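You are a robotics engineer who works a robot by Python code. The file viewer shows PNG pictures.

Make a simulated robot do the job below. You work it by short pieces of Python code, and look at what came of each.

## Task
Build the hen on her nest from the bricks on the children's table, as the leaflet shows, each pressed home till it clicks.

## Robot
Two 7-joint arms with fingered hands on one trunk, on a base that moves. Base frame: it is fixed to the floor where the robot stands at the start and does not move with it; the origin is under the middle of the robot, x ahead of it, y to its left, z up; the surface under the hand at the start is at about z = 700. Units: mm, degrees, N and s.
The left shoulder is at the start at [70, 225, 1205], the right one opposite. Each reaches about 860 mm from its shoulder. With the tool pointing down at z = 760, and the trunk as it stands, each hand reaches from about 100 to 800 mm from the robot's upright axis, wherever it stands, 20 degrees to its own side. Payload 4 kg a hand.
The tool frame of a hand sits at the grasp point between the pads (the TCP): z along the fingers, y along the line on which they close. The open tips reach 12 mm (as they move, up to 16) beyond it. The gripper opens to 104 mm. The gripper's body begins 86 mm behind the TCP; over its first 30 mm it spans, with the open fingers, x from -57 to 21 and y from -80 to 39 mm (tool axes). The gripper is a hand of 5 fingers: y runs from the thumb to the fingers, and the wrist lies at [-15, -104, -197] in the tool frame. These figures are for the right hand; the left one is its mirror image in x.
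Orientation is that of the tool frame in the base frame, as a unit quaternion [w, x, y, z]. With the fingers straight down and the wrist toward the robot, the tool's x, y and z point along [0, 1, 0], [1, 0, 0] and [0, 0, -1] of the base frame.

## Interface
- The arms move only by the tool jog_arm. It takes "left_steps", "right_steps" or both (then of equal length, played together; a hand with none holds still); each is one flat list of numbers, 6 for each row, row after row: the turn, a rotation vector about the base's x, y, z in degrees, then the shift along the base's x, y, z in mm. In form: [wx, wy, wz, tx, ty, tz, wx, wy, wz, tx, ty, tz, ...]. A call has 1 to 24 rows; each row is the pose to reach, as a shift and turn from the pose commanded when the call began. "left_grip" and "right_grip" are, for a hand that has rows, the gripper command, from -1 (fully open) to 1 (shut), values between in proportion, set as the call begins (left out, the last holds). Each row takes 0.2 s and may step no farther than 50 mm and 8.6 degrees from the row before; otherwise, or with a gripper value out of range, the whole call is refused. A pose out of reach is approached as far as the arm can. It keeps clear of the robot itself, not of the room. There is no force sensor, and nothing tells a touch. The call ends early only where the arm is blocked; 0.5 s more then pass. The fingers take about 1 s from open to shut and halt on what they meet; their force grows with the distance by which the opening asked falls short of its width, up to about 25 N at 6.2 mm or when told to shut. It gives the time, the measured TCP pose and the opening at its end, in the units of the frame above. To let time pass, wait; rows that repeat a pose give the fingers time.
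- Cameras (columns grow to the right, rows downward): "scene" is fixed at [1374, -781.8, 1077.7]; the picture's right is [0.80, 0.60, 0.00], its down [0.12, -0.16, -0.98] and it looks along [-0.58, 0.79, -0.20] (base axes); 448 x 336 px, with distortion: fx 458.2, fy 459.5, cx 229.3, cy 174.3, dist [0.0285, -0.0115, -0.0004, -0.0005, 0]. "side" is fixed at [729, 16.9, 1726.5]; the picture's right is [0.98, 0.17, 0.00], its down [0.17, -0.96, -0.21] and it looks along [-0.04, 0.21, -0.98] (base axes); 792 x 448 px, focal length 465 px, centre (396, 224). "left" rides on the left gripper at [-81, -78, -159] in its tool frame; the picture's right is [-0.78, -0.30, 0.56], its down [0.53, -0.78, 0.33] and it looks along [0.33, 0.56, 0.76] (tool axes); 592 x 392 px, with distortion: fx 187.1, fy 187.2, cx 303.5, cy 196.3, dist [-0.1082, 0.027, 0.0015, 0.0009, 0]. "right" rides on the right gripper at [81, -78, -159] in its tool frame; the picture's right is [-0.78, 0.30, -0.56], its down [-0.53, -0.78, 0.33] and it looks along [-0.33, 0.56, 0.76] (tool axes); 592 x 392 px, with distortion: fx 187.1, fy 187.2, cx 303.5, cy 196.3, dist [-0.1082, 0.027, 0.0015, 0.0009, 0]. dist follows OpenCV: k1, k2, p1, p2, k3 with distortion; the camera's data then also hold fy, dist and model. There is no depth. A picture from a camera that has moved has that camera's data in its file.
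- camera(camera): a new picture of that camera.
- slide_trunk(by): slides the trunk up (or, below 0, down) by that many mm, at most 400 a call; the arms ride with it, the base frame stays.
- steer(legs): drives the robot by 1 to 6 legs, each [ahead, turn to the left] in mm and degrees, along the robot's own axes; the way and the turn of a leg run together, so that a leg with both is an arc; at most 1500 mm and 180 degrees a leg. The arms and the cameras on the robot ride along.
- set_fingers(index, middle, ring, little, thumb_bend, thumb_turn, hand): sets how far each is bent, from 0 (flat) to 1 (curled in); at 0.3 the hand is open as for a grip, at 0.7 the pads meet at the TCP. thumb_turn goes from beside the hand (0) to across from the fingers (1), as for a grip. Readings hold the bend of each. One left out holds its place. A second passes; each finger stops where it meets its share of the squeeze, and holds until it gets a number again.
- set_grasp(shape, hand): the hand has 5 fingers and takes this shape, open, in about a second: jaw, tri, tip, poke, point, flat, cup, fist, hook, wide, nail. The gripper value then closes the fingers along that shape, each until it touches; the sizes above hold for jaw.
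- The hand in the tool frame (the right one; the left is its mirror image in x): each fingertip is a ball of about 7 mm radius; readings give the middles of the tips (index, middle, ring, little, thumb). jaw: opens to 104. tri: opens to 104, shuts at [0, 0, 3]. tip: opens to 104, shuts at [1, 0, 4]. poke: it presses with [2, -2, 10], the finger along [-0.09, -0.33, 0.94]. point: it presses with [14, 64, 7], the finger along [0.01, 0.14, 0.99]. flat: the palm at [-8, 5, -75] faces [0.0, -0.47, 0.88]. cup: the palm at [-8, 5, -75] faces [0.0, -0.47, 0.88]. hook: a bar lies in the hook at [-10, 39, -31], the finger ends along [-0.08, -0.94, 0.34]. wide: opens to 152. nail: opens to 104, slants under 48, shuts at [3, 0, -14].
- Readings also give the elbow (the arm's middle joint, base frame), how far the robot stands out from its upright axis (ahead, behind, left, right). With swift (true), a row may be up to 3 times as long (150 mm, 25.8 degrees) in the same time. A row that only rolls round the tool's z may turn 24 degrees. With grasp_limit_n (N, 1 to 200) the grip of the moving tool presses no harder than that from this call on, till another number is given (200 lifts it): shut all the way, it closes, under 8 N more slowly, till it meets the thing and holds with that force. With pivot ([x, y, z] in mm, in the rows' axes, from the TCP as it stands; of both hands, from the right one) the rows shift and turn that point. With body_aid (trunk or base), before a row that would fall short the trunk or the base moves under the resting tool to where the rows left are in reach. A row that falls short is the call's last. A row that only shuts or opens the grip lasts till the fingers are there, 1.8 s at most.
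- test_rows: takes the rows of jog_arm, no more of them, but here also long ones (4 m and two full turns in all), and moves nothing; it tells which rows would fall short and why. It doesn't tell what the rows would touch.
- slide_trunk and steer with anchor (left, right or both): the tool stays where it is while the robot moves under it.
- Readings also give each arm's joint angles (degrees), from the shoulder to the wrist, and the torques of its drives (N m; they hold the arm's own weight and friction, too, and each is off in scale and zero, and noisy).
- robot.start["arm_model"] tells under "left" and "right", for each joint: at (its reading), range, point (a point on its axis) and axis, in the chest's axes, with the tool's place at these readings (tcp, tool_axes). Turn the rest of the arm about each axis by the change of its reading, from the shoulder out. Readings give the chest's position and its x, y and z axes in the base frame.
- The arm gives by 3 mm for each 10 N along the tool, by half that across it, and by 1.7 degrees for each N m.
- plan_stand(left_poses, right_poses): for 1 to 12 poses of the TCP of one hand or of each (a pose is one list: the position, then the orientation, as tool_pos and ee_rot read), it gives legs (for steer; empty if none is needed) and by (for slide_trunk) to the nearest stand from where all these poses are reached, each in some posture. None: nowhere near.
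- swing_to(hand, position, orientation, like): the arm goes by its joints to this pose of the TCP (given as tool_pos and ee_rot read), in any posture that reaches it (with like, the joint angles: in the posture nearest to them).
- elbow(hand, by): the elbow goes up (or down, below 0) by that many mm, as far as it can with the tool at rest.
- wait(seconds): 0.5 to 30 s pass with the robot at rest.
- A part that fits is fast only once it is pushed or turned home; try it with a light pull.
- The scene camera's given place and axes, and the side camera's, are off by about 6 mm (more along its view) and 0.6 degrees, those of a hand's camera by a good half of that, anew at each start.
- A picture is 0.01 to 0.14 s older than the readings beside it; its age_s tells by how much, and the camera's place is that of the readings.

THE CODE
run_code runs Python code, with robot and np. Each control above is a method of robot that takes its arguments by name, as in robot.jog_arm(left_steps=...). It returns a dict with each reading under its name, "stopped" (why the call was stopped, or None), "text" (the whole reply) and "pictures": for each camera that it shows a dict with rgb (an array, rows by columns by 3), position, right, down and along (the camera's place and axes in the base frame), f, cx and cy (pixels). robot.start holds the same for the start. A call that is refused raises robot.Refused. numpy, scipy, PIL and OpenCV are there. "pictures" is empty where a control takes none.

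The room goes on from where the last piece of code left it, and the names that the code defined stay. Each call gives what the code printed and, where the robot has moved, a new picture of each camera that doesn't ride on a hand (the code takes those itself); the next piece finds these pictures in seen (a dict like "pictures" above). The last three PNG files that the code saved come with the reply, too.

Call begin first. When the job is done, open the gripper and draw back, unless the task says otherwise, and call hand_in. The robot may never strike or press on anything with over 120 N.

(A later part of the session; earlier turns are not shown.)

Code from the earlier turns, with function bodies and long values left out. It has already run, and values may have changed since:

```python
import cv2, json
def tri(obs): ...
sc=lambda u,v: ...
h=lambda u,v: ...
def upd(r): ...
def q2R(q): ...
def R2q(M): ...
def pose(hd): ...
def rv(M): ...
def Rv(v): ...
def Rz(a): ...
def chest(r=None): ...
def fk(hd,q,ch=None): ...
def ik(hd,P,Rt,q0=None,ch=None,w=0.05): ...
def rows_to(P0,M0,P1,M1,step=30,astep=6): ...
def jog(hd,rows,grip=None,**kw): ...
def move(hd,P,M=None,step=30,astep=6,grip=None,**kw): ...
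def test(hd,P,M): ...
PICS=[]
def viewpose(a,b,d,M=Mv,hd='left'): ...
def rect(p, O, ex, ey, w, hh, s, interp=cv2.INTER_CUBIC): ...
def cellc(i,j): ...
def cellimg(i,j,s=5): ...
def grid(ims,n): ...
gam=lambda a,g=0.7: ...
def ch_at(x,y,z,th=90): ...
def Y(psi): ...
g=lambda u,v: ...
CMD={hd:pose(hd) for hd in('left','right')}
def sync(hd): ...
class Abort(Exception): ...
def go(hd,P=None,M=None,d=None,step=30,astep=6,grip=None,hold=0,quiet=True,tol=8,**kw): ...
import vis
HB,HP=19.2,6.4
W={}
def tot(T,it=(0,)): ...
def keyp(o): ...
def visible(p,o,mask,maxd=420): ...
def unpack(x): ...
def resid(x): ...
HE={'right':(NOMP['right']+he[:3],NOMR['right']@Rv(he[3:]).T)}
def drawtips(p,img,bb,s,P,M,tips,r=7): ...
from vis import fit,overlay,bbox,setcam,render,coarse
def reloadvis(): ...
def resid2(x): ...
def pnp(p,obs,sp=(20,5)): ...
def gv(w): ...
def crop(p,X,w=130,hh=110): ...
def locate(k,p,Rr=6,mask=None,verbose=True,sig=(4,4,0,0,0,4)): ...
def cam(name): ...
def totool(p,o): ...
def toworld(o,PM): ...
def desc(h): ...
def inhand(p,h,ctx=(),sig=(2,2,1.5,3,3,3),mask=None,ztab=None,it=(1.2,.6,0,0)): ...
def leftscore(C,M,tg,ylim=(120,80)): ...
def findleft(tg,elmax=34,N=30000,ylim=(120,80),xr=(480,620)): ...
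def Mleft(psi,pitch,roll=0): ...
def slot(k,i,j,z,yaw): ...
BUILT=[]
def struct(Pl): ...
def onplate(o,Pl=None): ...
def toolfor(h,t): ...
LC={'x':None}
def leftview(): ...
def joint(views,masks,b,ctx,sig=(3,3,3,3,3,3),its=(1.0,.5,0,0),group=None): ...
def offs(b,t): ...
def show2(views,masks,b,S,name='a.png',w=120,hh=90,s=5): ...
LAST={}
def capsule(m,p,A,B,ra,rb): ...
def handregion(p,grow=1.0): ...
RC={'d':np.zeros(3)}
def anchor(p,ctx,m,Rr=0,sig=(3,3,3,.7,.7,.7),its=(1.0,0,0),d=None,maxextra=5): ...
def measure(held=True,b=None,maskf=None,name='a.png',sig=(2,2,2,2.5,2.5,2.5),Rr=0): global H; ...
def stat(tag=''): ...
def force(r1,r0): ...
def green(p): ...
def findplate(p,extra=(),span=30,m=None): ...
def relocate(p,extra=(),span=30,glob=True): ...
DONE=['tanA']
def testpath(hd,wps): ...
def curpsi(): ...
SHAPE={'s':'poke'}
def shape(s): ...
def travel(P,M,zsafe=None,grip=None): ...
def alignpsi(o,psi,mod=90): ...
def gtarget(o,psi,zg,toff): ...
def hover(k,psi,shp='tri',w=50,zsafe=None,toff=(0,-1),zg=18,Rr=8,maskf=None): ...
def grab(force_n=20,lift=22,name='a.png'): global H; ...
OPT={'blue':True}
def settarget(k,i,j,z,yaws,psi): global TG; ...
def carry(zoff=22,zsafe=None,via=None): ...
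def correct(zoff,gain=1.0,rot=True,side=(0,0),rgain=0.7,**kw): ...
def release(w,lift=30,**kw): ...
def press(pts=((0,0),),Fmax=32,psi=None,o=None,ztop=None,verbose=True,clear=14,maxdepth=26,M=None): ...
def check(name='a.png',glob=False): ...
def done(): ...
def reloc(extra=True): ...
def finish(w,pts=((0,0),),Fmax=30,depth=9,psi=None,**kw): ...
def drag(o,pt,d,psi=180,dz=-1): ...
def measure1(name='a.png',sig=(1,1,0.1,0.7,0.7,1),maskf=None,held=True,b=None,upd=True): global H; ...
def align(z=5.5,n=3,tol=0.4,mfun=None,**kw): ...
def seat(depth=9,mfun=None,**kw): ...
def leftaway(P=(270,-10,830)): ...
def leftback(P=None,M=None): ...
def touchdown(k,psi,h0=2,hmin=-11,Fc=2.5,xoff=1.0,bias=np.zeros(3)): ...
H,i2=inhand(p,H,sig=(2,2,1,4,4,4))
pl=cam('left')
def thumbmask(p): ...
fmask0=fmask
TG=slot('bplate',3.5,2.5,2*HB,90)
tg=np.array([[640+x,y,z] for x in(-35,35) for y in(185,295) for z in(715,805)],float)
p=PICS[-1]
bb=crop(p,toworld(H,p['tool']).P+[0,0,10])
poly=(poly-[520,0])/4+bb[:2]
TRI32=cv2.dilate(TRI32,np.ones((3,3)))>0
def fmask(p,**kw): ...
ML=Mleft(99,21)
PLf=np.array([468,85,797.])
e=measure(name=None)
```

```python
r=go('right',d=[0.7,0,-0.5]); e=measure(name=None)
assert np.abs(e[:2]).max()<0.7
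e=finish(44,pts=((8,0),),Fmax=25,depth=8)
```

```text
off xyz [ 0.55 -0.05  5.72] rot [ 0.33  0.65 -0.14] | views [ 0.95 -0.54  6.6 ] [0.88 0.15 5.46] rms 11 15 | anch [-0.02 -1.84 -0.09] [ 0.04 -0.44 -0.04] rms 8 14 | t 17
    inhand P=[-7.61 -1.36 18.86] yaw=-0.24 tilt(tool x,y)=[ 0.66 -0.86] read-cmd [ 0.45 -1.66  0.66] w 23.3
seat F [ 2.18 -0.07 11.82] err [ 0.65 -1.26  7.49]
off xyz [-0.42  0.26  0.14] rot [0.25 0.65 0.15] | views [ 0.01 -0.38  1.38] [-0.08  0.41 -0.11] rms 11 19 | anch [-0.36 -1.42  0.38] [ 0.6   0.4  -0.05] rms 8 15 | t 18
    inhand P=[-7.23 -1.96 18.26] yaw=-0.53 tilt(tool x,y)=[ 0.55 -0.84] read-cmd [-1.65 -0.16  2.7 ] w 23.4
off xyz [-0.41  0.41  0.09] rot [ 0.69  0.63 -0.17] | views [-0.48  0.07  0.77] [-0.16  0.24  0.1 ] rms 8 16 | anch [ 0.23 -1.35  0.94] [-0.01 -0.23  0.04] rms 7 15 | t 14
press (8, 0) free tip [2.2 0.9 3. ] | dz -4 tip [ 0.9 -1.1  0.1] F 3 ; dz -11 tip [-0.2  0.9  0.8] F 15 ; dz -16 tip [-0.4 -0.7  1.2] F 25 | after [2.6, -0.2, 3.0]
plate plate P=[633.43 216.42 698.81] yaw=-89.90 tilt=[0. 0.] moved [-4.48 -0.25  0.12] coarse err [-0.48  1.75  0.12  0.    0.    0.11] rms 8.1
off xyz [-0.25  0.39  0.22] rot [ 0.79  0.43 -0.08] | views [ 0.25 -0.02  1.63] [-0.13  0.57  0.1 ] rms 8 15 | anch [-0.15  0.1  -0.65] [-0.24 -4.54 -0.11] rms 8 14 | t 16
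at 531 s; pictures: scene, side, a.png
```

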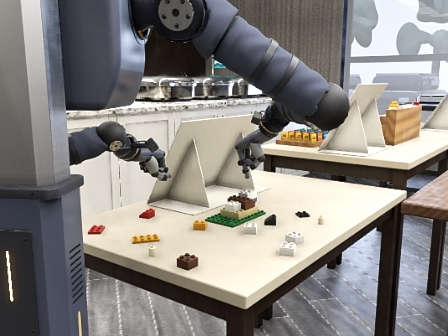

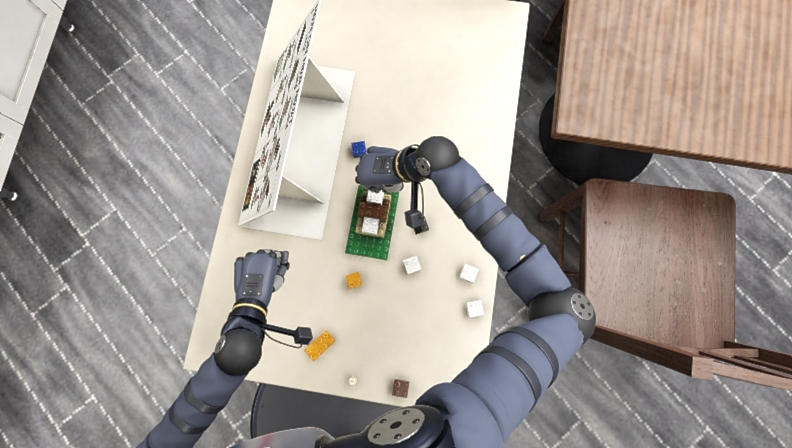

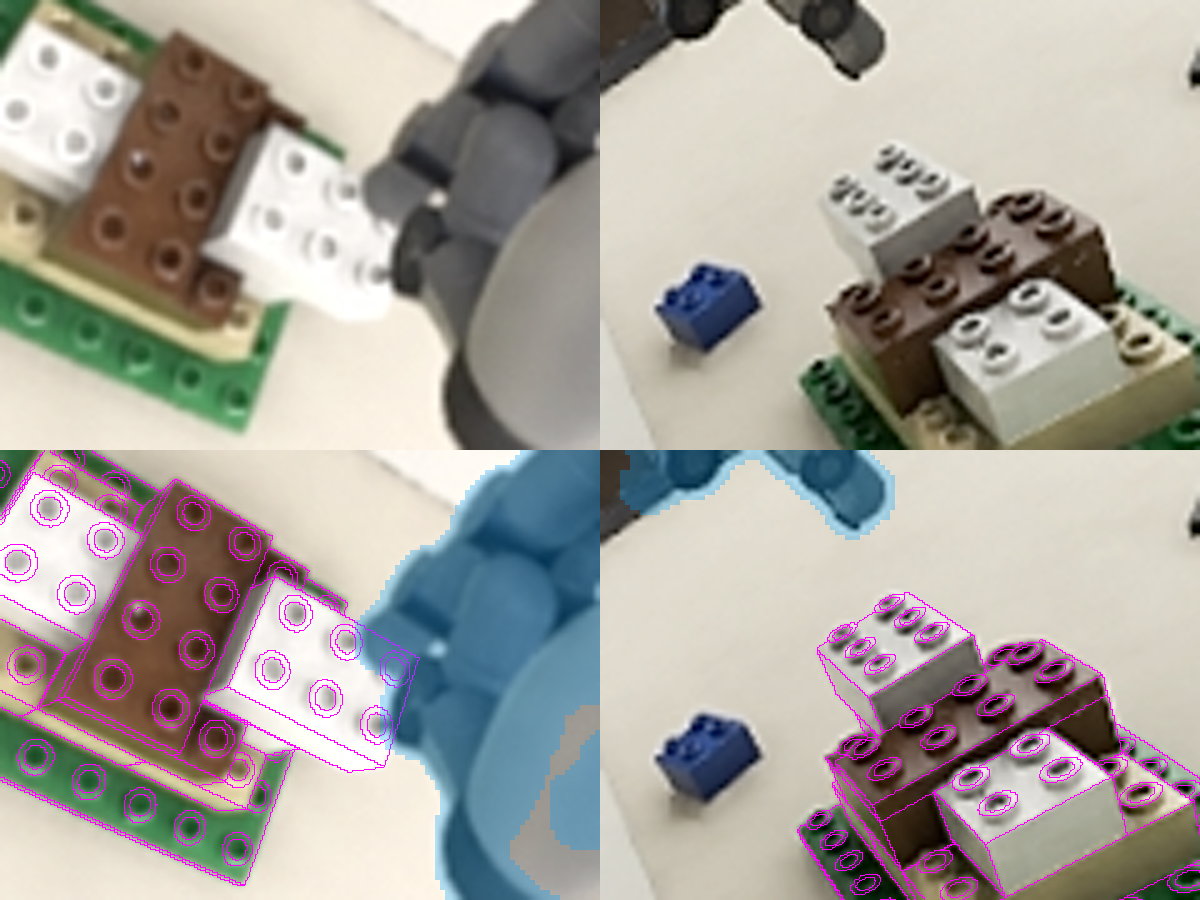

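```python
done()
def align(z=5.5,n=4,tol=0.45,mfun=None,**kw):
    for i in range(n):
        e=LAST['e']; big=np.abs(e[:2]).max()>1.2
        correct(z,gain=0.9 if big else 0.6,rot=np.abs(e[3:5]).max()>1.0 or abs(e[5])>0.7); e=(mfun or measure)(**kw)
        if np.abs(e[:2]).max()<tol and np.abs(e[3:5]).max()<1.4 and abs(e[5])<0.9: return True
    return False
hover('w22b',209,w=50,zsafe=815); grab(name='b.png')
settarget('w22b',5.5,2.5,2*HB,[0,90,180,270],180); carry(zoff=15,zsafe=815); e=measure(Rr=4,name=None)
assert np.abs(e[:2]).max()<4
r=correct(14,side=(0,-2)); r=go('right',d=[0,0,-7],step=4); e=measure(name=None)
print(align())
```

```text
['tanA', 'tanB', 'tanC', 'w22a', 'w24', 'b13a', 'b13b', 'bplate', 'w23']
locate w22b P=[738.96 135.35 699.7 ] yaw=29.30 tilt=[0. 0.] moved [1.15 0.34 0.  ] -0.06 rms 7.4
locate w22b P=[739.54 134.97 699.7 ] yaw=28.87 tilt=[0. 0.] moved [ 0.58 -0.38  0.  ] -0.43 rms 7.1
inhand P=[ 0.84 -1.58 39.65] yaw=-89.44 tilt(tool x,y)=[-0. -0.] [-10.0, 66.4, -20.5, 102.6, 98.6, -59.3, -86.8]
locate w22b P=[738.57 135.13 699.7 ] yaw=28.84 tilt=[0. 0.] moved [-0.97  0.16  0.  ] -0.03 rms 7.4
before inhand P=[-0.38 -0.4  18.22] yaw=-90.04 tilt(tool x,y)=[0.04 0.07]
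w 25.1 [ 7.6 18.9  3.6] [-9.3 19.1  4. ] [  0.2 -22.2   3.3]
inhand P=[-0.39 -1.61 17.01] yaw=-88.65 tilt(tool x,y)=[1.04 0.53] rms 10.9 sd [0.36 0.16 0.43 0.67 0.75 0.44]
target w22b P=[16.   0.  44.8] yaw=90.00 tilt=[0. 0.] (np.float64(1.4494276836614144), 90)
[7.3, 56.2, -26.1, 103.4, 79.9, -55.1, -45.2] [982.2, 36.3, 1019.6]
off xyz [-1.42  1.73 12.36] rot [-0.   -0.19  1.76] | views [-1.12  1.19 13.36] [-1.36  1.64 12.41] rms 12 20 | anch [-0.26 -0.21 -0.62] [ 0.09 -0.18  0.25] rms 7 18 | t 14
    inhand P=[-1.63 -0.72 19.08] yaw=-90.48 tilt(tool x,y)=[0.69 1.05] read-cmd [-0.96  0.8  -0.79] w 25.3
off xyz [-0.44 -2.46  7.96] rot [ 0.1  -0.02  1.18] | views [-0.51 -2.76  8.64] [-0.49 -3.15  8.33] rms 12 16 | anch [-0.19 -0.3  -0.67] [-0.   -0.02  0.03] rms 8 14 | t 14
    inhand P=[-1.75 -0.73 19.16] yaw=-90.92 tilt(tool x,y)=[0.71 0.74] read-cmd [-1.19  0.12  1.37] w 25.2
off xyz [0.59 0.24 4.94] rot [ 0.07 -0.49 -0.57] | views [ 0.74 -0.41  5.96] [0.64 0.08 4.99] rms 10 19 | anch [ 0.41 -0.58 -1.24] [-0.06 -0.01  0.02] rms 7 16 | t 11
    inhand P=[-1.76 -0.99 19.09] yaw=-90.21 tilt(tool x,y)=[0.69 1.29] read-cmd [ 0.03  0.08 -0.37] w 25.2
off xyz [0.48 0.26 5.89] rot [ 0.2  -0.46 -0.25] | views [ 0.56 -0.4   6.95] [0.68 0.34 5.77] rms 10 15 | anch [-0.24 -0.7  -0.96] [-0.02 -0.01 -0.02] rms 7 14 | t 11
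    inhand P=[-1.75 -0.92 19.09] yaw=-90.51 tilt(tool x,y)=[0.87 1.16] read-cmd [-0.21 -0.18  0.16] w 25.2
off xyz [-0.2  -0.16  5.86] rot [ 0.26 -0.33 -0.18] | views [-0.02 -0.61  6.66] [-0.06 -0.22  5.83] rms 11 16 | anch [0.1  0.43 0.25] [ 0.   -0.01 -0.01] rms 7 14 | t 12
    inhand P=[-1.71 -0.9  18.96] yaw=-90.56 tilt(tool x,y)=[0.94 1.04] read-cmd [-0.13  1.48  1.75] w 25.2
True
at 547 s; pictures: scene, side, b.png, a.png
```

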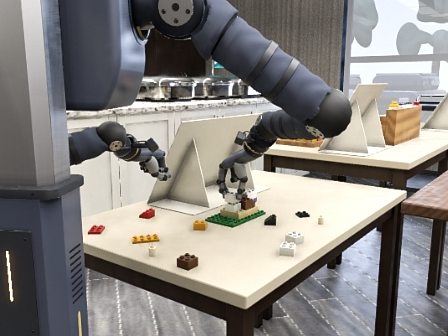

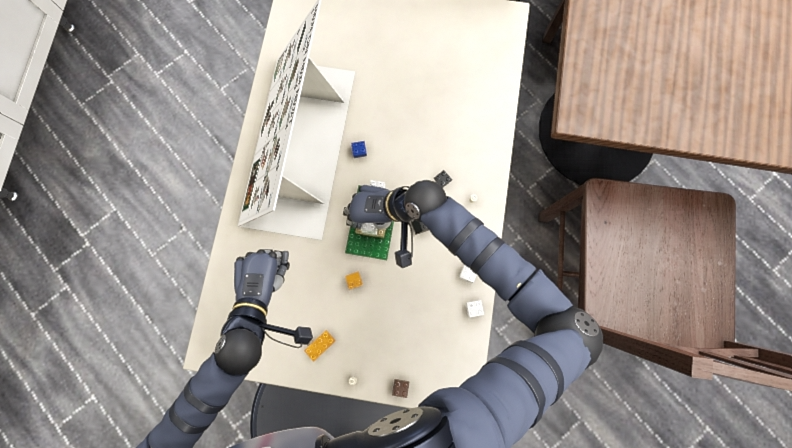

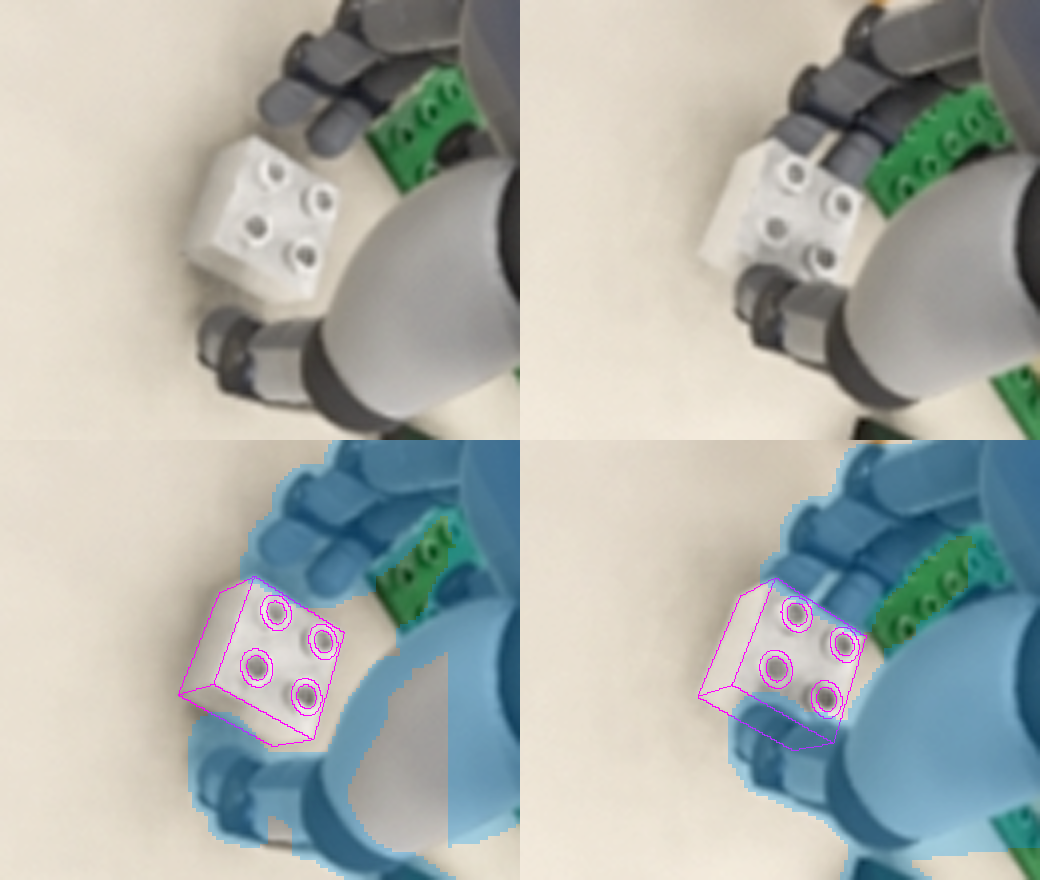

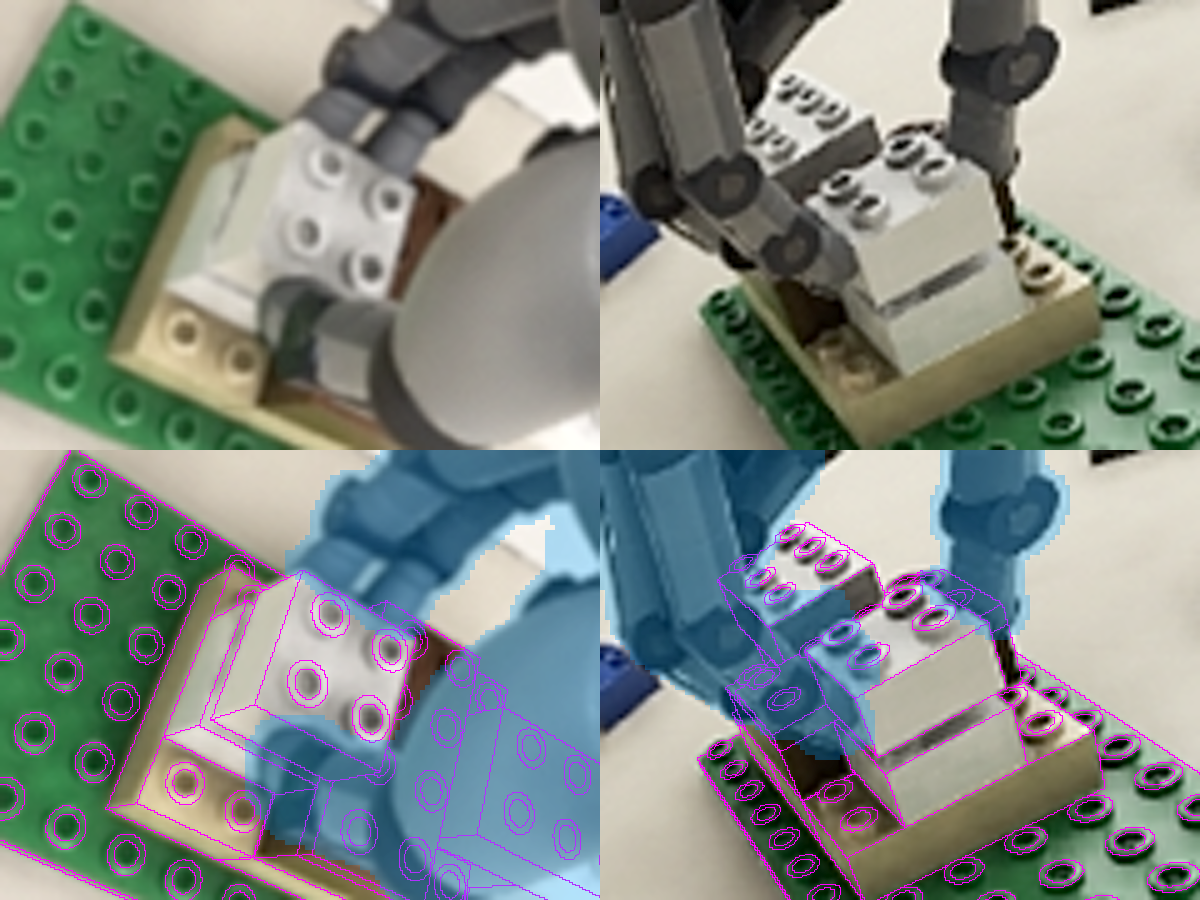

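```python
def press(pts=((0,0),),Fmax=32,psi=None,o=None,ztop=None,verbose=True,clear=14,maxdepth=26,M=None,comp=3.5):
    o=o or TG; t=onplate(o); M=Y(psi if psi is not None else round(curpsi())) if M is None else M
    zt=t.H if ztop is None else ztop
    if SHAPE['s']!='poke':
        z=max([onplate(b).P[2]+b.H for b in BUILT+[o]])+34
        if CMD['right'][0][2]<z: go('right',[*CMD['right'][0][:2],z])
        shape('poke'); upd(robot.wait(seconds=0.8))
    for pt in pts:
        top=t.w([pt[0],pt[1],zt])+RC['d']; tip=np.array([2.1,0.8,10.6])
        Pp=top-M@tip; P0=CMD['right'][0]
        if np.linalg.norm((Pp-P0)[:2])>1 or np.abs(rv(M@CMD['right'][1].T)).max()>1: go('right',[Pp[0],Pp[1],max(P0[2],Pp[2]+clear)],M)
        r0=go('right',Pp+[0,0,9],M,step=10); p_,m_=pose('right'); tf=np.array(r0['right_fingertips'][0]); tp=p_+m_@tf
        c=np.clip((top-tp)[:2]*0.6,-2.5,2.5); Pp[:2]+=c; r0=go('right',Pp+[0,0,7],M); log=[]
        r=go('right',Pp+[0,0,-4],M,step=2.5,tol=35); dz=-4
        while True:
            p_,m_=pose('right'); tp=p_+m_@np.array(r['right_fingertips'][0]); F=force(r,r0); log.append('dz %d tip %s F %.0f'%(dz,np.round(tp-top-[0,0,7],1),F[2]))
            if F[2]>Fmax-2 or dz<=-maxdepth or np.linalg.norm((tp-top)[:2])>6: break
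            dz-=float(np.clip((Fmax-F[2])/1.8,2,7)); r=go('right',Pp+[0,0,dz],M,step=3,tol=40)
        back=-comp*M[:,1]*[1,1,0]*min(1,Fmax/28)
        go('right',Pp+[0,0,-3]+back*0.5,M,step=3.5,tol=35); go('right',Pp+[0,0,1]+back,M,step=1.0,tol=20); go('right',Pp+[0,0,7]+back,M,step=1.0,tol=20); r=go('right',Pp+[0,0,clear]+back,M,step=4)
        if verbose: print('press',pt,'free tip',tf,'|',' ; '.join(log),'| after',r['right_fingertips'][0])
    go('right',d=[0,0,25])
e=finish(44,Fmax=25,depth=8)
```

```text
seat F [ 3.7  -1.22 15.45] err [-0.73 -0.82  8.01]
off xyz [0.11 0.15 0.15] rot [-0.11 -0.38 -0.17] | views [-0.36  0.18  0.42] [ 0.12 -0.3   0.35] rms 10 21 | anch [ 0.38 -0.7  -0.21] [ 0.39 -0.09  0.02] rms 7 18 | t 18
    inhand P=[-1.35 -1.31 18.62] yaw=-90.49 tilt(tool x,y)=[0.52 1.05] read-cmd [0.17 0.68 2.4 ] w 24.9
off xyz [-0.01  0.37  0.12] rot [ 0.28  0.07 -0.25] | views [0.09 0.03 0.89] [ 0.25  0.64 -0.15] rms 8 18 | anch [ 0.17 -0.44 -1.12] [ 0.05 -0.25 -0.05] rms 8 15 | t 15
press (0, 0) free tip [2.8 1.  2.6] | dz -4 tip [-0.8 -1.2  5.1] F 9 ; dz -11 tip [ 0.6 -0.2  3.1] F 21 ; dz -13 tip [ 0.4 -0.2  3.5] F 23 ; dz -15 tip [-0.6 -0.8  3.4] F 28 | after [2.5, -0.8, 3.2]
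plate plate P=[632.24 216.02 699.22] yaw=-89.36 tilt=[0. 0.] moved [-1.19 -0.4   0.41] coarse err [-0.19  0.6   0.41  0.    0.    0.54] rms 8.0
off xyz [0.1  0.27 0.18] rot [ 0.84 -0.26 -0.47] | views [0.36 0.01 0.83] [0.02 0.22 0.25] rms 9 19 | anch [-0.17  0.05 -0.66] [ 0.72 -4.32 -1.26] rms 8 21 | t 26
at 568 s; pictures: scene, side, a.png
```

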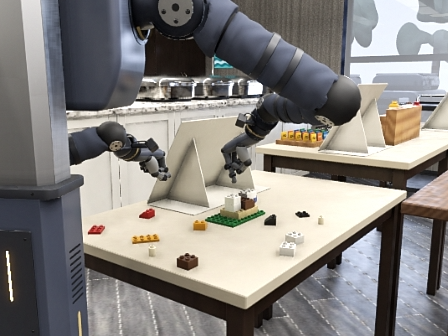

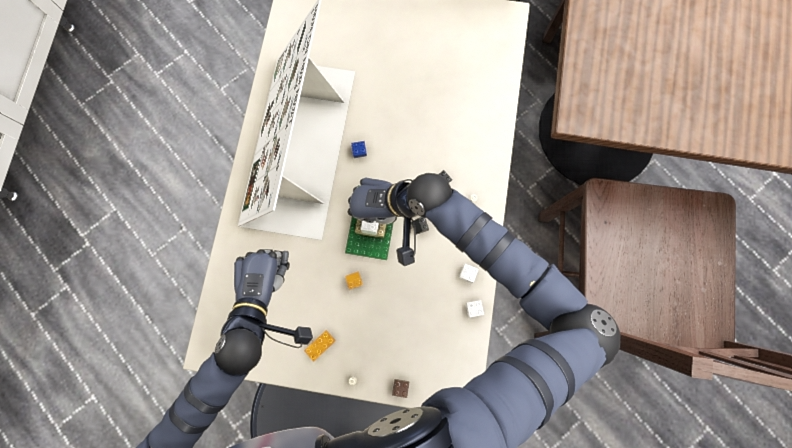

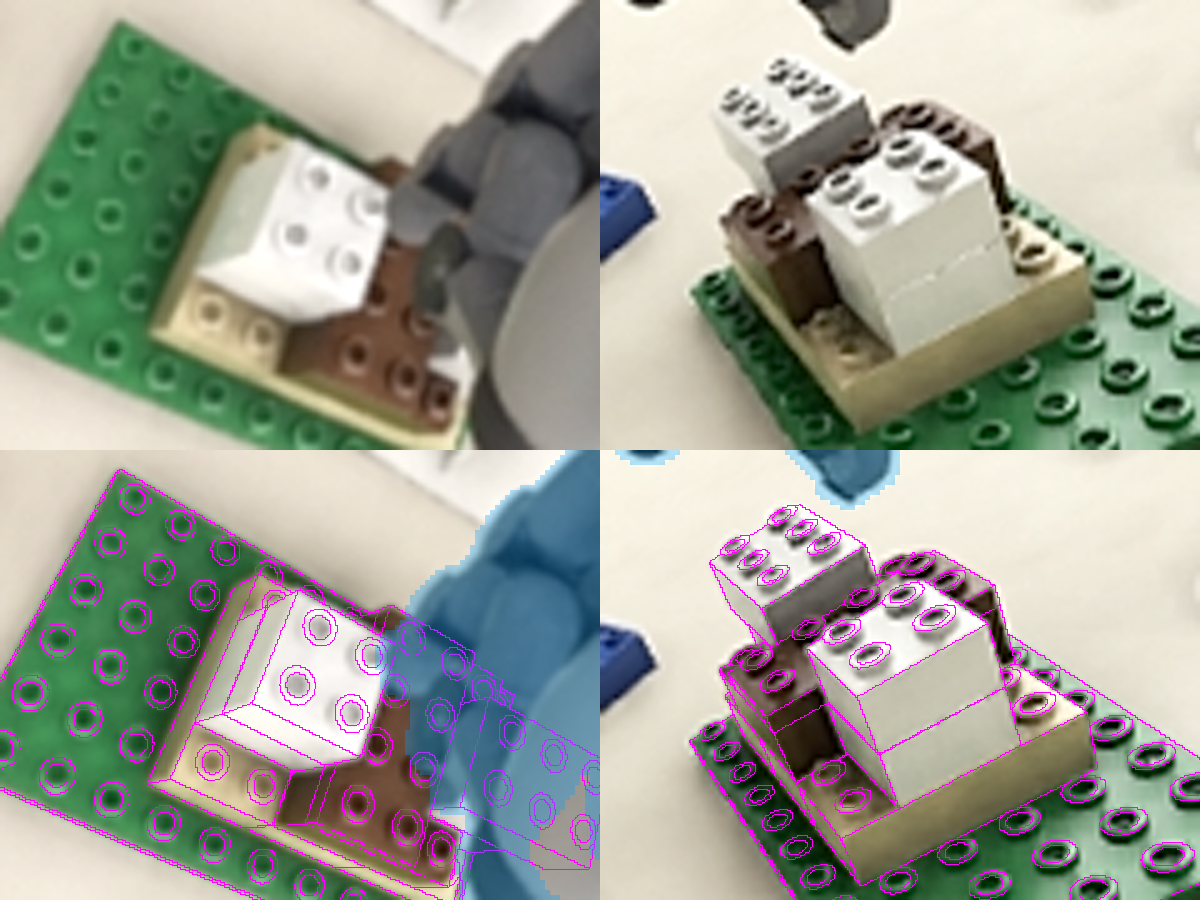

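```python
done()
t=testpath('right',[([760,60,820],Y(190)),(W['b22'].P+[0,0,90],Y(186)),(W['b22'].P+[0,0,55],Y(186)),(W['b22'].P+[0,0,18],Y(186))]); print(t)
t2=testpath('right',[([760,60,820],Y(230)),(W['b22'].P+[0,0,90],Y(276)),(W['b22'].P+[0,0,18],Y(276))]); print(t2)
if t[0].startswith('every'):
    travel([760,60,820],Y(190),820); go('right',W['b22'].P+[0,0,90],Y(186)); hover('b22',186,w=50,zsafe=780,toff=(-2.5,-1),Rr=10)
```

```text
['tanA', 'tanB', 'tanC', 'w22a', 'w24', 'b13a', 'b13b', 'bplate', 'w23', 'w22b']
['every row is in reach']
['every row is in reach']
locate b22 P=[ 758.34 -124.35  699.7 ] yaw=0.41 tilt=[0. 0.] moved [ 3.34 -2.35  0.  ] -5.59 rms 6.4
locate b22 P=[ 760.33 -123.47  699.7 ] yaw=0.50 tilt=[0. 0.] moved [1.99 0.89 0.  ] 0.08 rms 7.6
inhand P=[-2.85 -1.16 40.18] yaw=-90.03 tilt(tool x,y)=[-0.17 -0.06] [-49.8, 79.3, -42.6, 134.3, 134.8, 21.8, -121.3]
at 576 s; pictures: scene, side, a.png
```

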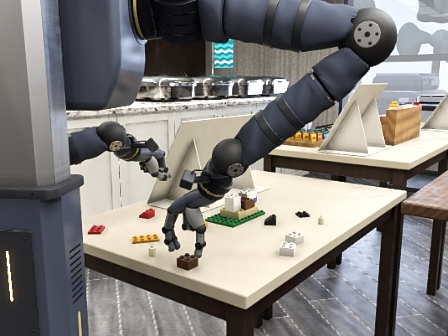

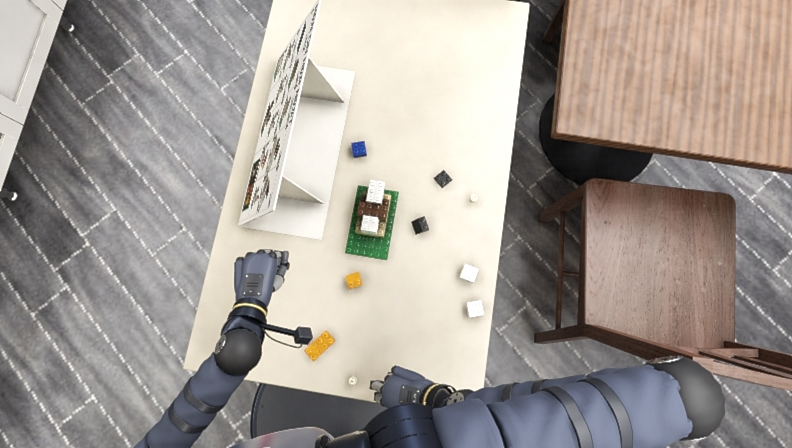

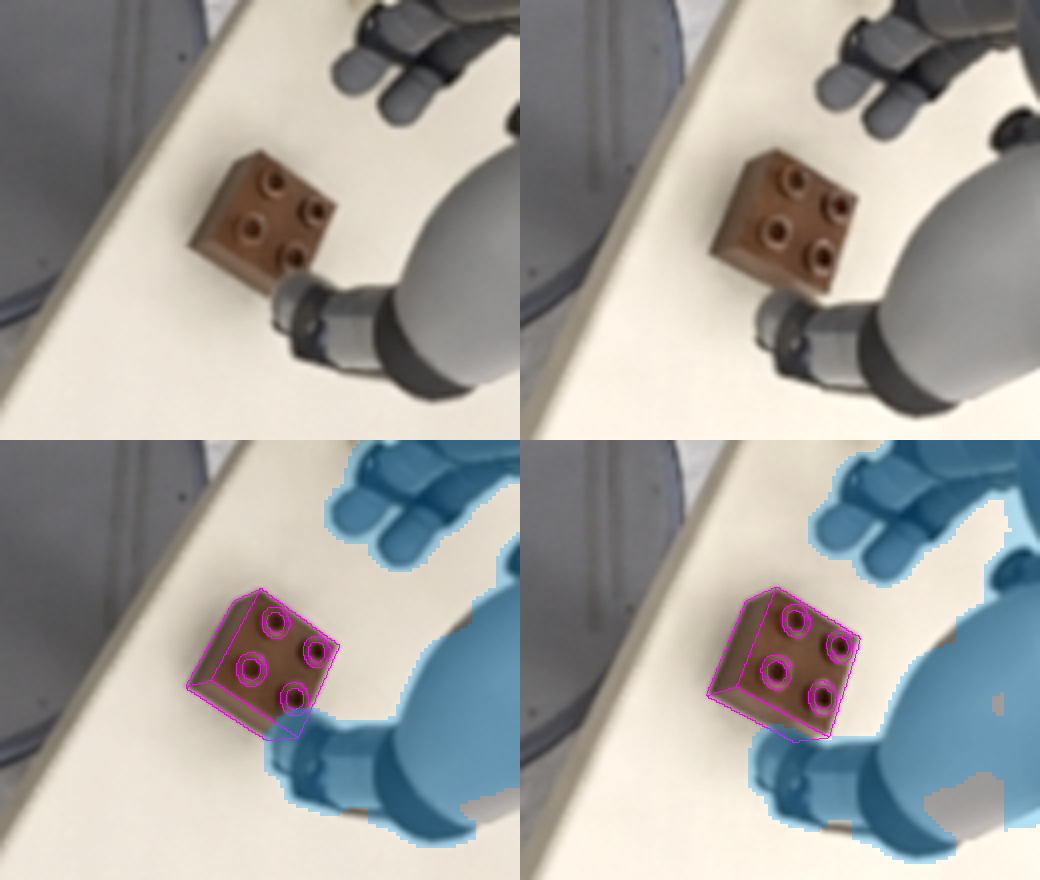

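```python
grab(name='b.png')
settarget('b22',0.5,2.5,3*HB,[0,90,180,270],180); P,M=toolfor(H,onplate(TG))
t=testpath('right',[(W['b22'].P+[0,0,90],Y(186)),([760,60,825],Y(190)),([P[0],P[1],825],M),(P,M)]); print(t); assert t[0].startswith('every')
go('right',W['b22'].P+[0,0,90],Y(186)); r=go('right',[760,60,825],Y(190)); print(r['right_joint angles'])
carry(zoff=12,zsafe=825); e=measure(Rr=4)
```

```text
locate b22 P=[ 759.43 -123.06  699.7 ] yaw=0.41 tilt=[0. 0.] moved [-0.9  0.4  0. ] -0.09 rms 6.8
before inhand P=[-2.66 -0.81 19.02] yaw=-89.92 tilt(tool x,y)=[-0.17 -0.06]
w 24.9 [ 8.8 19.2  3.8] [-8.7 18.5  3.1] [  0.8 -20.7   3.2]
inhand P=[-3.63  0.25 20.96] yaw=-90.71 tilt(tool x,y)=[-0.86  0.43] rms 6.5 sd [0.17 0.17 0.3  0.4  0.43 0.3 ]
target b22 P=[-64.   0.  64.] yaw=90.00 tilt=[0. 0.] (np.float64(0.8647267419498775), 90)
['every row is in reach']
[2.9, 102.6, -58.5, 129.9, 124.1, -14.4, -83.8]
[22.1, 57.0, -34.0, 91.7, 87.2, -56.4, -51.0] [960.2, 73.5, 1034.2]
off xyz [-0.12  0.17 12.65] rot [ 0.92  0.69 -0.61] | views [-0.85  0.82 11.2 ] [ 0.01  0.54 12.57] rms 7 19 | anch [ 0.76 -0.41  0.05] [-0.   -0.24  0.19] rms 8 17 | t 12
    inhand P=[-3.8  -0.5  19.37] yaw=-89.85 tilt(tool x,y)=[-0.09  0.18] read-cmd [ 0.14 -0.52 -0.56] w 25.2
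at 586 s; pictures: scene, side, b.png, a.png
```

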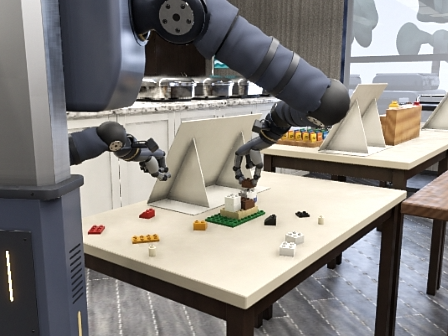

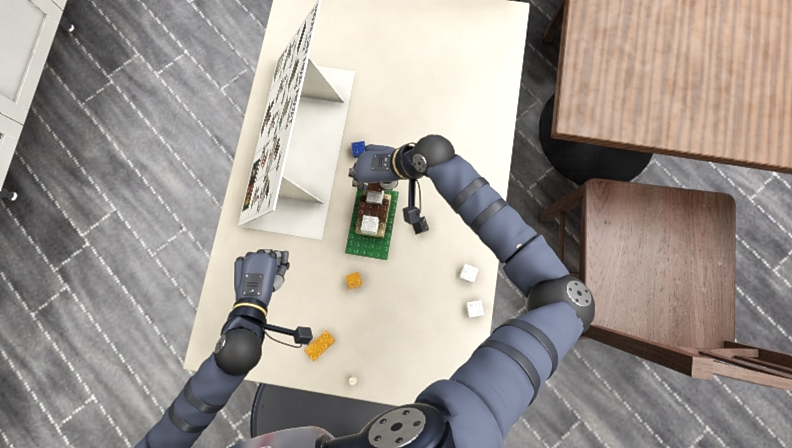

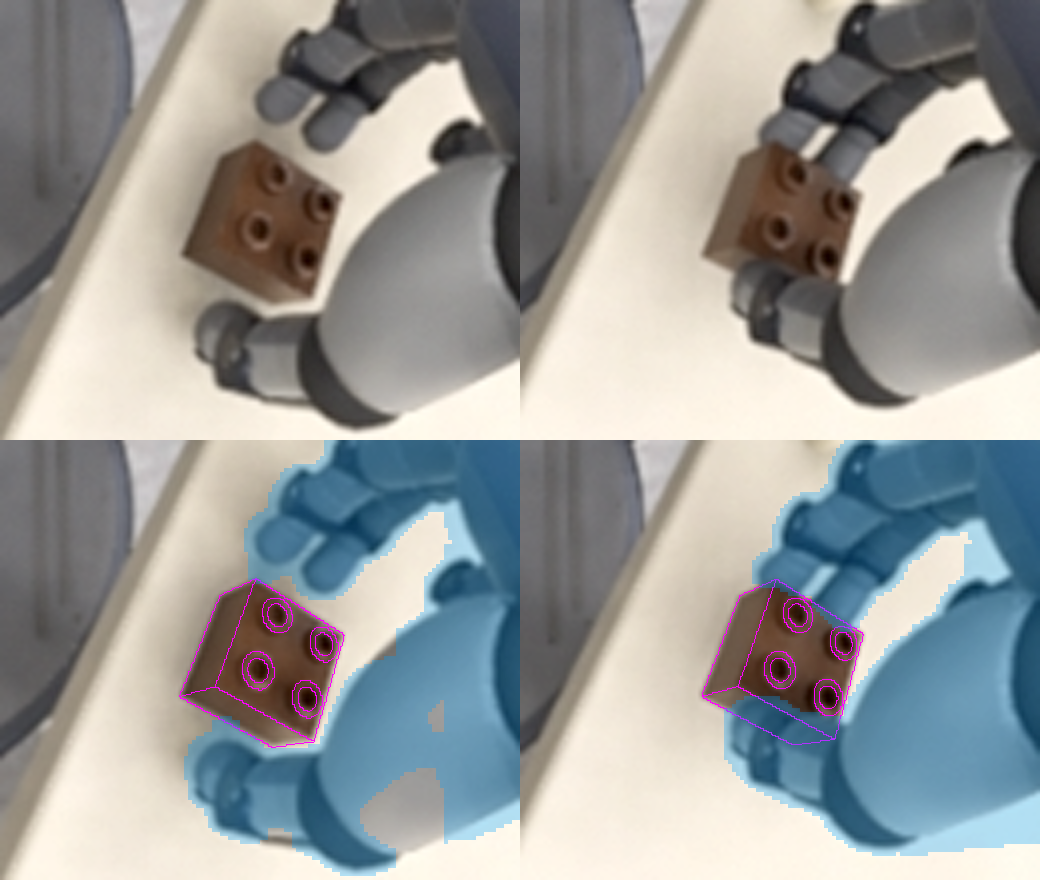

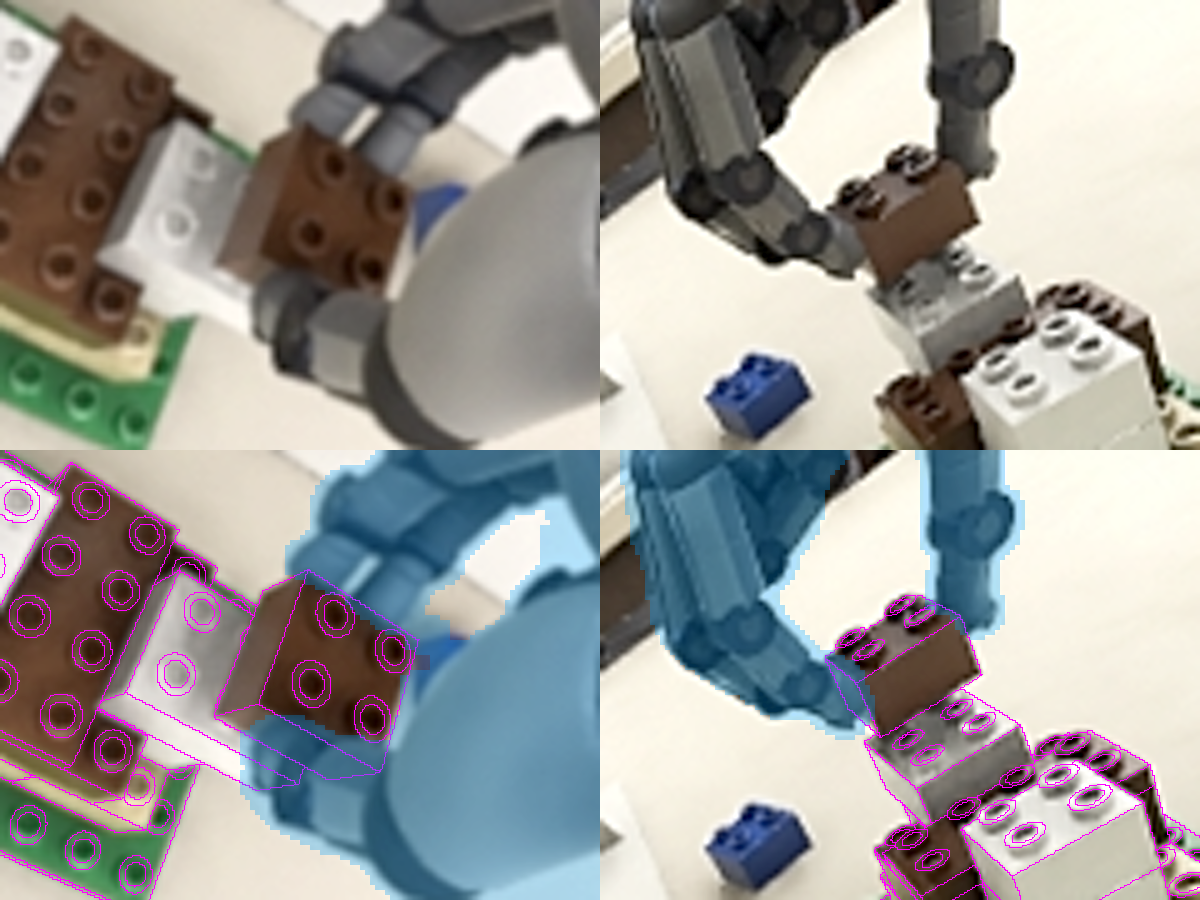

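```python
ok=align(); print(ok); assert ok
e=finish(44,Fmax=18,depth=7)
def checkall(names=None,views=None,ms=None,sig=(1,1,2,2,2,1)):
    views=views or LAST['views']; ms=ms or LAST['ms']; allb=BUILT+([TG] if TG.name not in DONE else [])
    for o in allb:
        if names and o.name not in names: continue
        ctx=[W['plate']]+[onplate(b) for b in allb if b.name!=o.name]; t=onplate(o)
        b,fs,sd=joint(views,ms,t.at(P=t.P+[0,0,0.7]),ctx,sig,its=(0.6,0,0)); print('  %-7s'%o.name,offs(b,t),'sd z %.2f'%sd[2])
checkall(['w23','w22b'])
```

```text
off xyz [-0.07 -0.03  6.32] rot [ 0.67  0.48 -1.03] | views [-0.68  0.44  5.1 ] [0.05 0.57 6.19] rms 9 18 | anch [ 1.04  0.7  -0.48] [-0.   0.   0.1] rms 8 15 | t 17
    inhand P=[-3.72 -0.63 19.47] yaw=-89.49 tilt(tool x,y)=[-0.39  0.36] read-cmd [ 0.46  1.08 -0.21] w 25.2
off xyz [0.18 0.09 5.05] rot [ 0.06  0.02 -0.75] | views [-0.5   0.68  3.7 ] [0.24 1.08 4.9 ] rms 8 16 | anch [0.58 0.28 0.01] [ 0.02 -0.04  0.01] rms 7 15 | t 26
    inhand P=[-3.69 -0.59 19.62] yaw=-89.32 tilt(tool x,y)=[-0.63  0.5 ] read-cmd [0.49 0.71 0.07] w 25.2
True
seat F [ 1.74 -1.05  9.22] err [-0.21 -0.29  5.52]
off xyz [-0.43  0.23 -0.19] rot [ 0.38  0.21 -0.32] | views [-0.62  0.33 -0.78] [-0.63  0.15  0.09] rms 8 16 | anch [ 0.96 -0.56 -0.81] [ 0.01  0.15 -0.19] rms 9 14 | t 27
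    inhand P=[-3.64 -0.77 19.21] yaw=-89.65 tilt(tool x,y)=[-0.44  0.33] read-cmd [-0.21 -0.39  1.9 ] w 25.5
off xyz [-0.39  0.34 -0.44] rot [0.55 0.78 0.03] | views [-0.82  0.53 -1.63] [-0.25  0.68 -0.24] rms 6 17 | anch [-0.24 -0.07  0.18] [ 0.01 -0.44  0.09] rms 8 15 | t 21
press (0, 0) free tip [3.  0.2 3.2] | dz -4 tip [2.3 0.4 2.5] F 6 ; dz -10 tip [0.  0.8 0.6] F 15 ; dz -12 tip [-0.3  0.5  1. ] F 18 | after [3.6, -2.0, 1.8]
plate plate P=[631.97 215.98 698.43] yaw=-89.45 tilt=[0. 0.] moved [-0.27 -0.04 -0.79] coarse err [-1.28  0.95 -0.79  0.    0.   -0.09] rms 8.5
off xyz [-0.42  0.08 -0.55] rot [-0.8   0.93 -0.23] | views [-0.68  0.08 -1.89] [-0.23  0.52 -0.38] rms 7 16 | anch [-0.    0.03 -0.05] [ 0.79 -4.85 -0.51] rms 9 16 | t 33
  w23     [ 0.36  0.48  0.62  1.48 -1.73 -0.01] sd z 0.15
  w22b    [ 0.01  0.1   0.3   0.31 -0.29  0.06] sd z 0.05
at 606 s; pictures: scene, side, a.png
```

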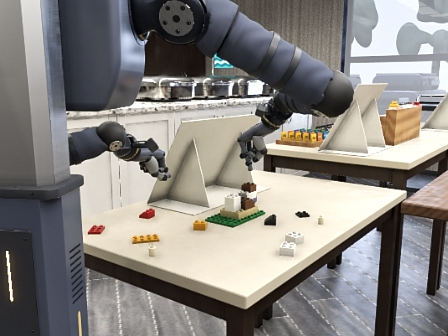

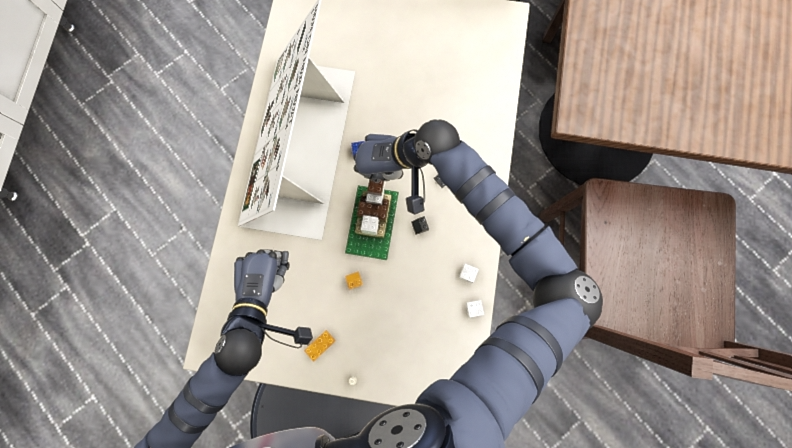

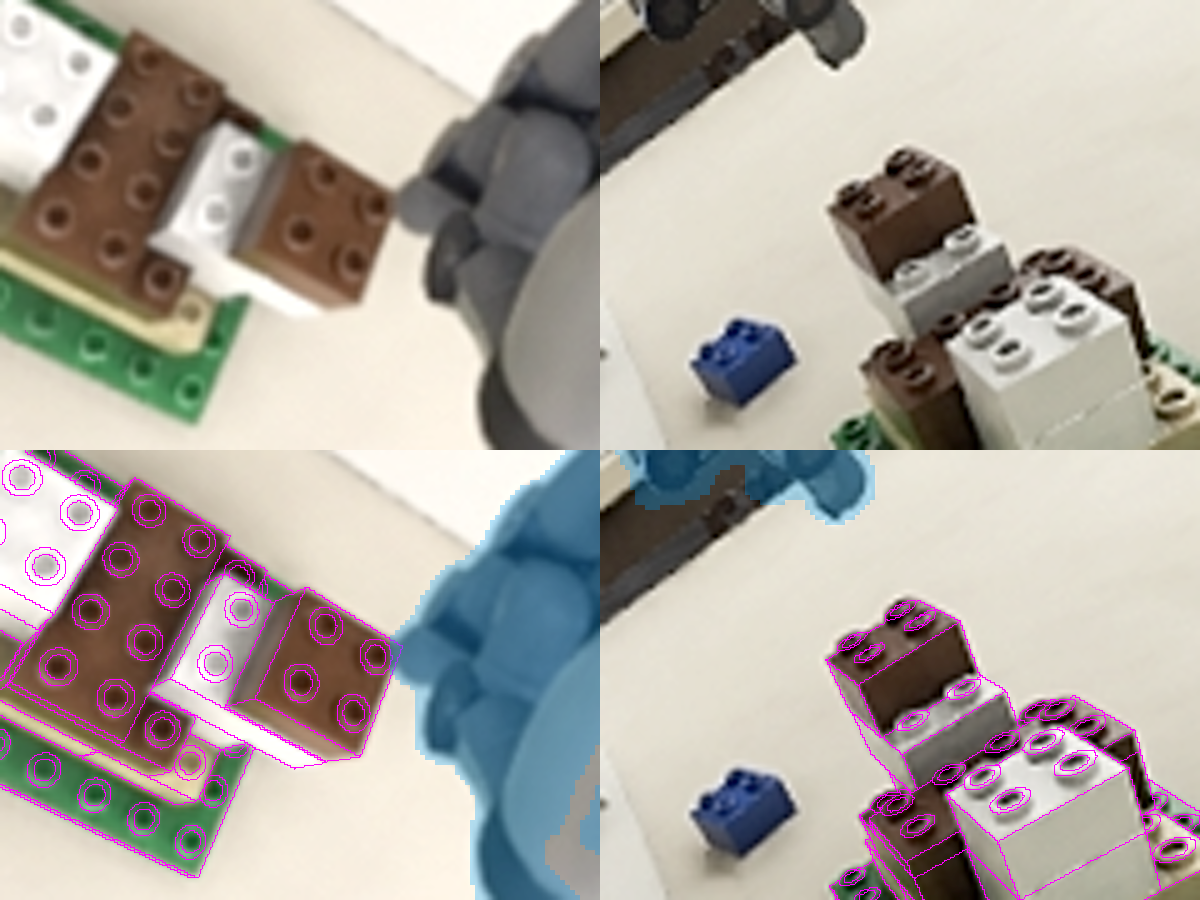

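```python
done()
hover('w22c',168,w=50,zsafe=835); grab(name='b.png')
settarget('w22c',5.5,2.5,3*HB,[0,90,180,270],180); carry(zoff=12,zsafe=835); e=measure(Rr=4,name=None)
assert np.abs(e[:2]).max()<4
ok=align(); print(ok)
```

```text
['tanA', 'tanB', 'tanC', 'w22a', 'w24', 'b13a', 'b13b', 'bplate', 'w23', 'w22b', 'b22']
locate w22c P=[863.84 140.48 699.7 ] yaw=-12.28 tilt=[0. 0.] moved [-0.15  1.3   0.  ] -0.33 rms 6.7
locate w22c P=[863.72 140.67 699.7 ] yaw=-12.18 tilt=[0. 0.] moved [-0.12  0.19  0.  ] 0.11 rms 8.0
inhand P=[ 0.08 -1.04 40.9 ] yaw=-89.86 tilt(tool x,y)=[-0.04  0.18] [64.8, 97.0, -124.5, 103.6, 165.1, -19.3, -119.4]
!! ['right hand out of reach, approached as far as the arm can: row 3 (row 3: joint 3, 5 at its end (1 is at the shoulder); short by 8.0 mm and 0.0 degrees)']
ABORT right cmd [862.81 139.96 716.8 ] err [-1.51  0.04  8.7 ] [-0.05  0.25  0.25]
Traceback (most recent call last):
  File "code91", line 3, in <module>
    hover('w22c',168,w=50,zsafe=835); grab(name='b.png')
                                      ~~~~^^^^^^^^^^^^^^
  File "code46", line 26, in grab
    k=PK['k']; mf=PK['maskf'] or fmask; P,M=gtarget(W[k],PK['psi'],PK['zg'],PK['toff']); r=go('right',P-PK['bias'],M,step=8)
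                                                                                           ~~^^^^^^^^^^^^^^^^^^^^^^^^^^^^^^^
  File "code16", line 15, in go
    print('ABORT',hd,'cmd',CMD[hd][0],'err',e,ea); sync(hd); raise Abort()
                                                             ^^^^^^^^^^^^^
Abort
at 613 s; pictures: scene, side, a.png
```

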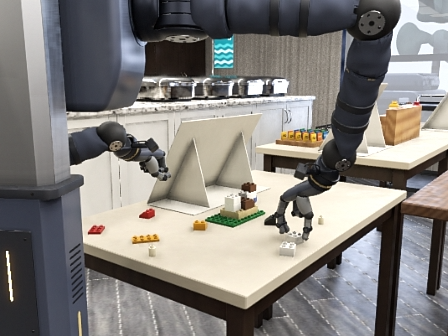

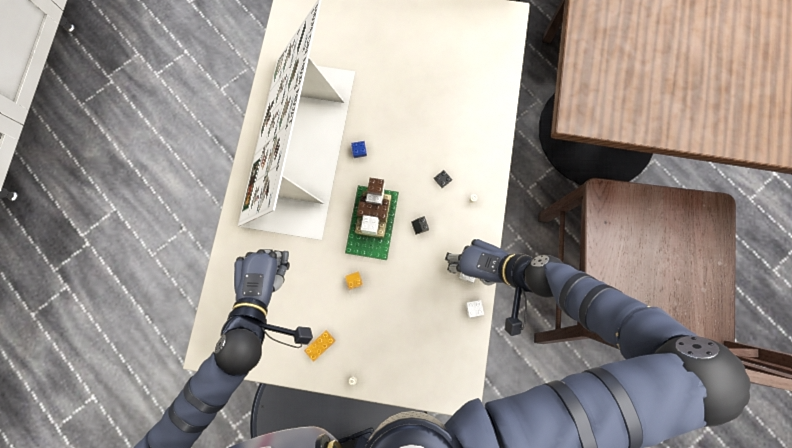

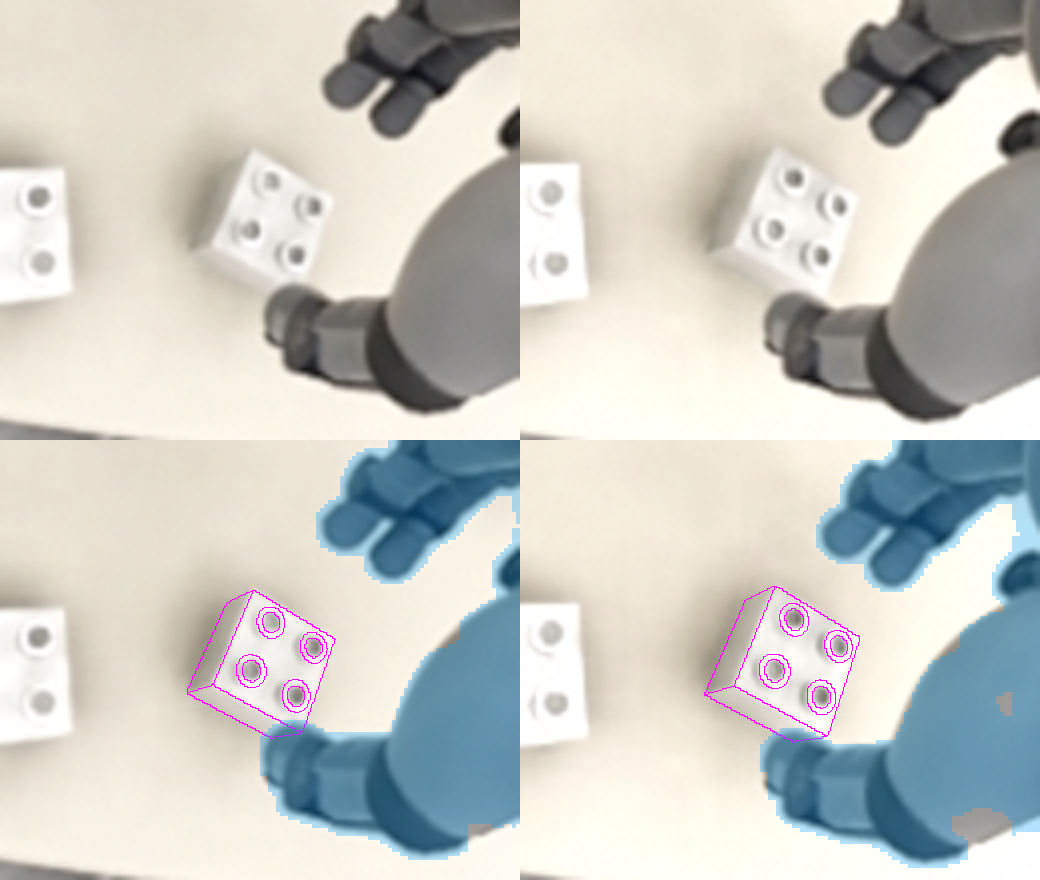

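```python
r=go('right',d=[0,0,60],tol=12); print(r['right_joint angles'],r['right_elbow'])
r=upd(robot.elbow(hand='right',by=-220)); print(r['right_joint angles'],r['right_elbow'],r['right_tool_pos']); sync('right')
```

```text
[68.3, 104.9, -119.5, 109.8, 140.3, -23.9, -95.2] [1080.8, -29.3, 1222.0]
[137.5, 142.9, -141.3, 109.6, 84.6, -72.7, -69.5] [1029.8, -170.8, 1005.2] [862.8, 140.3, 784.8]
at 616 s; pictures: scene, side
```

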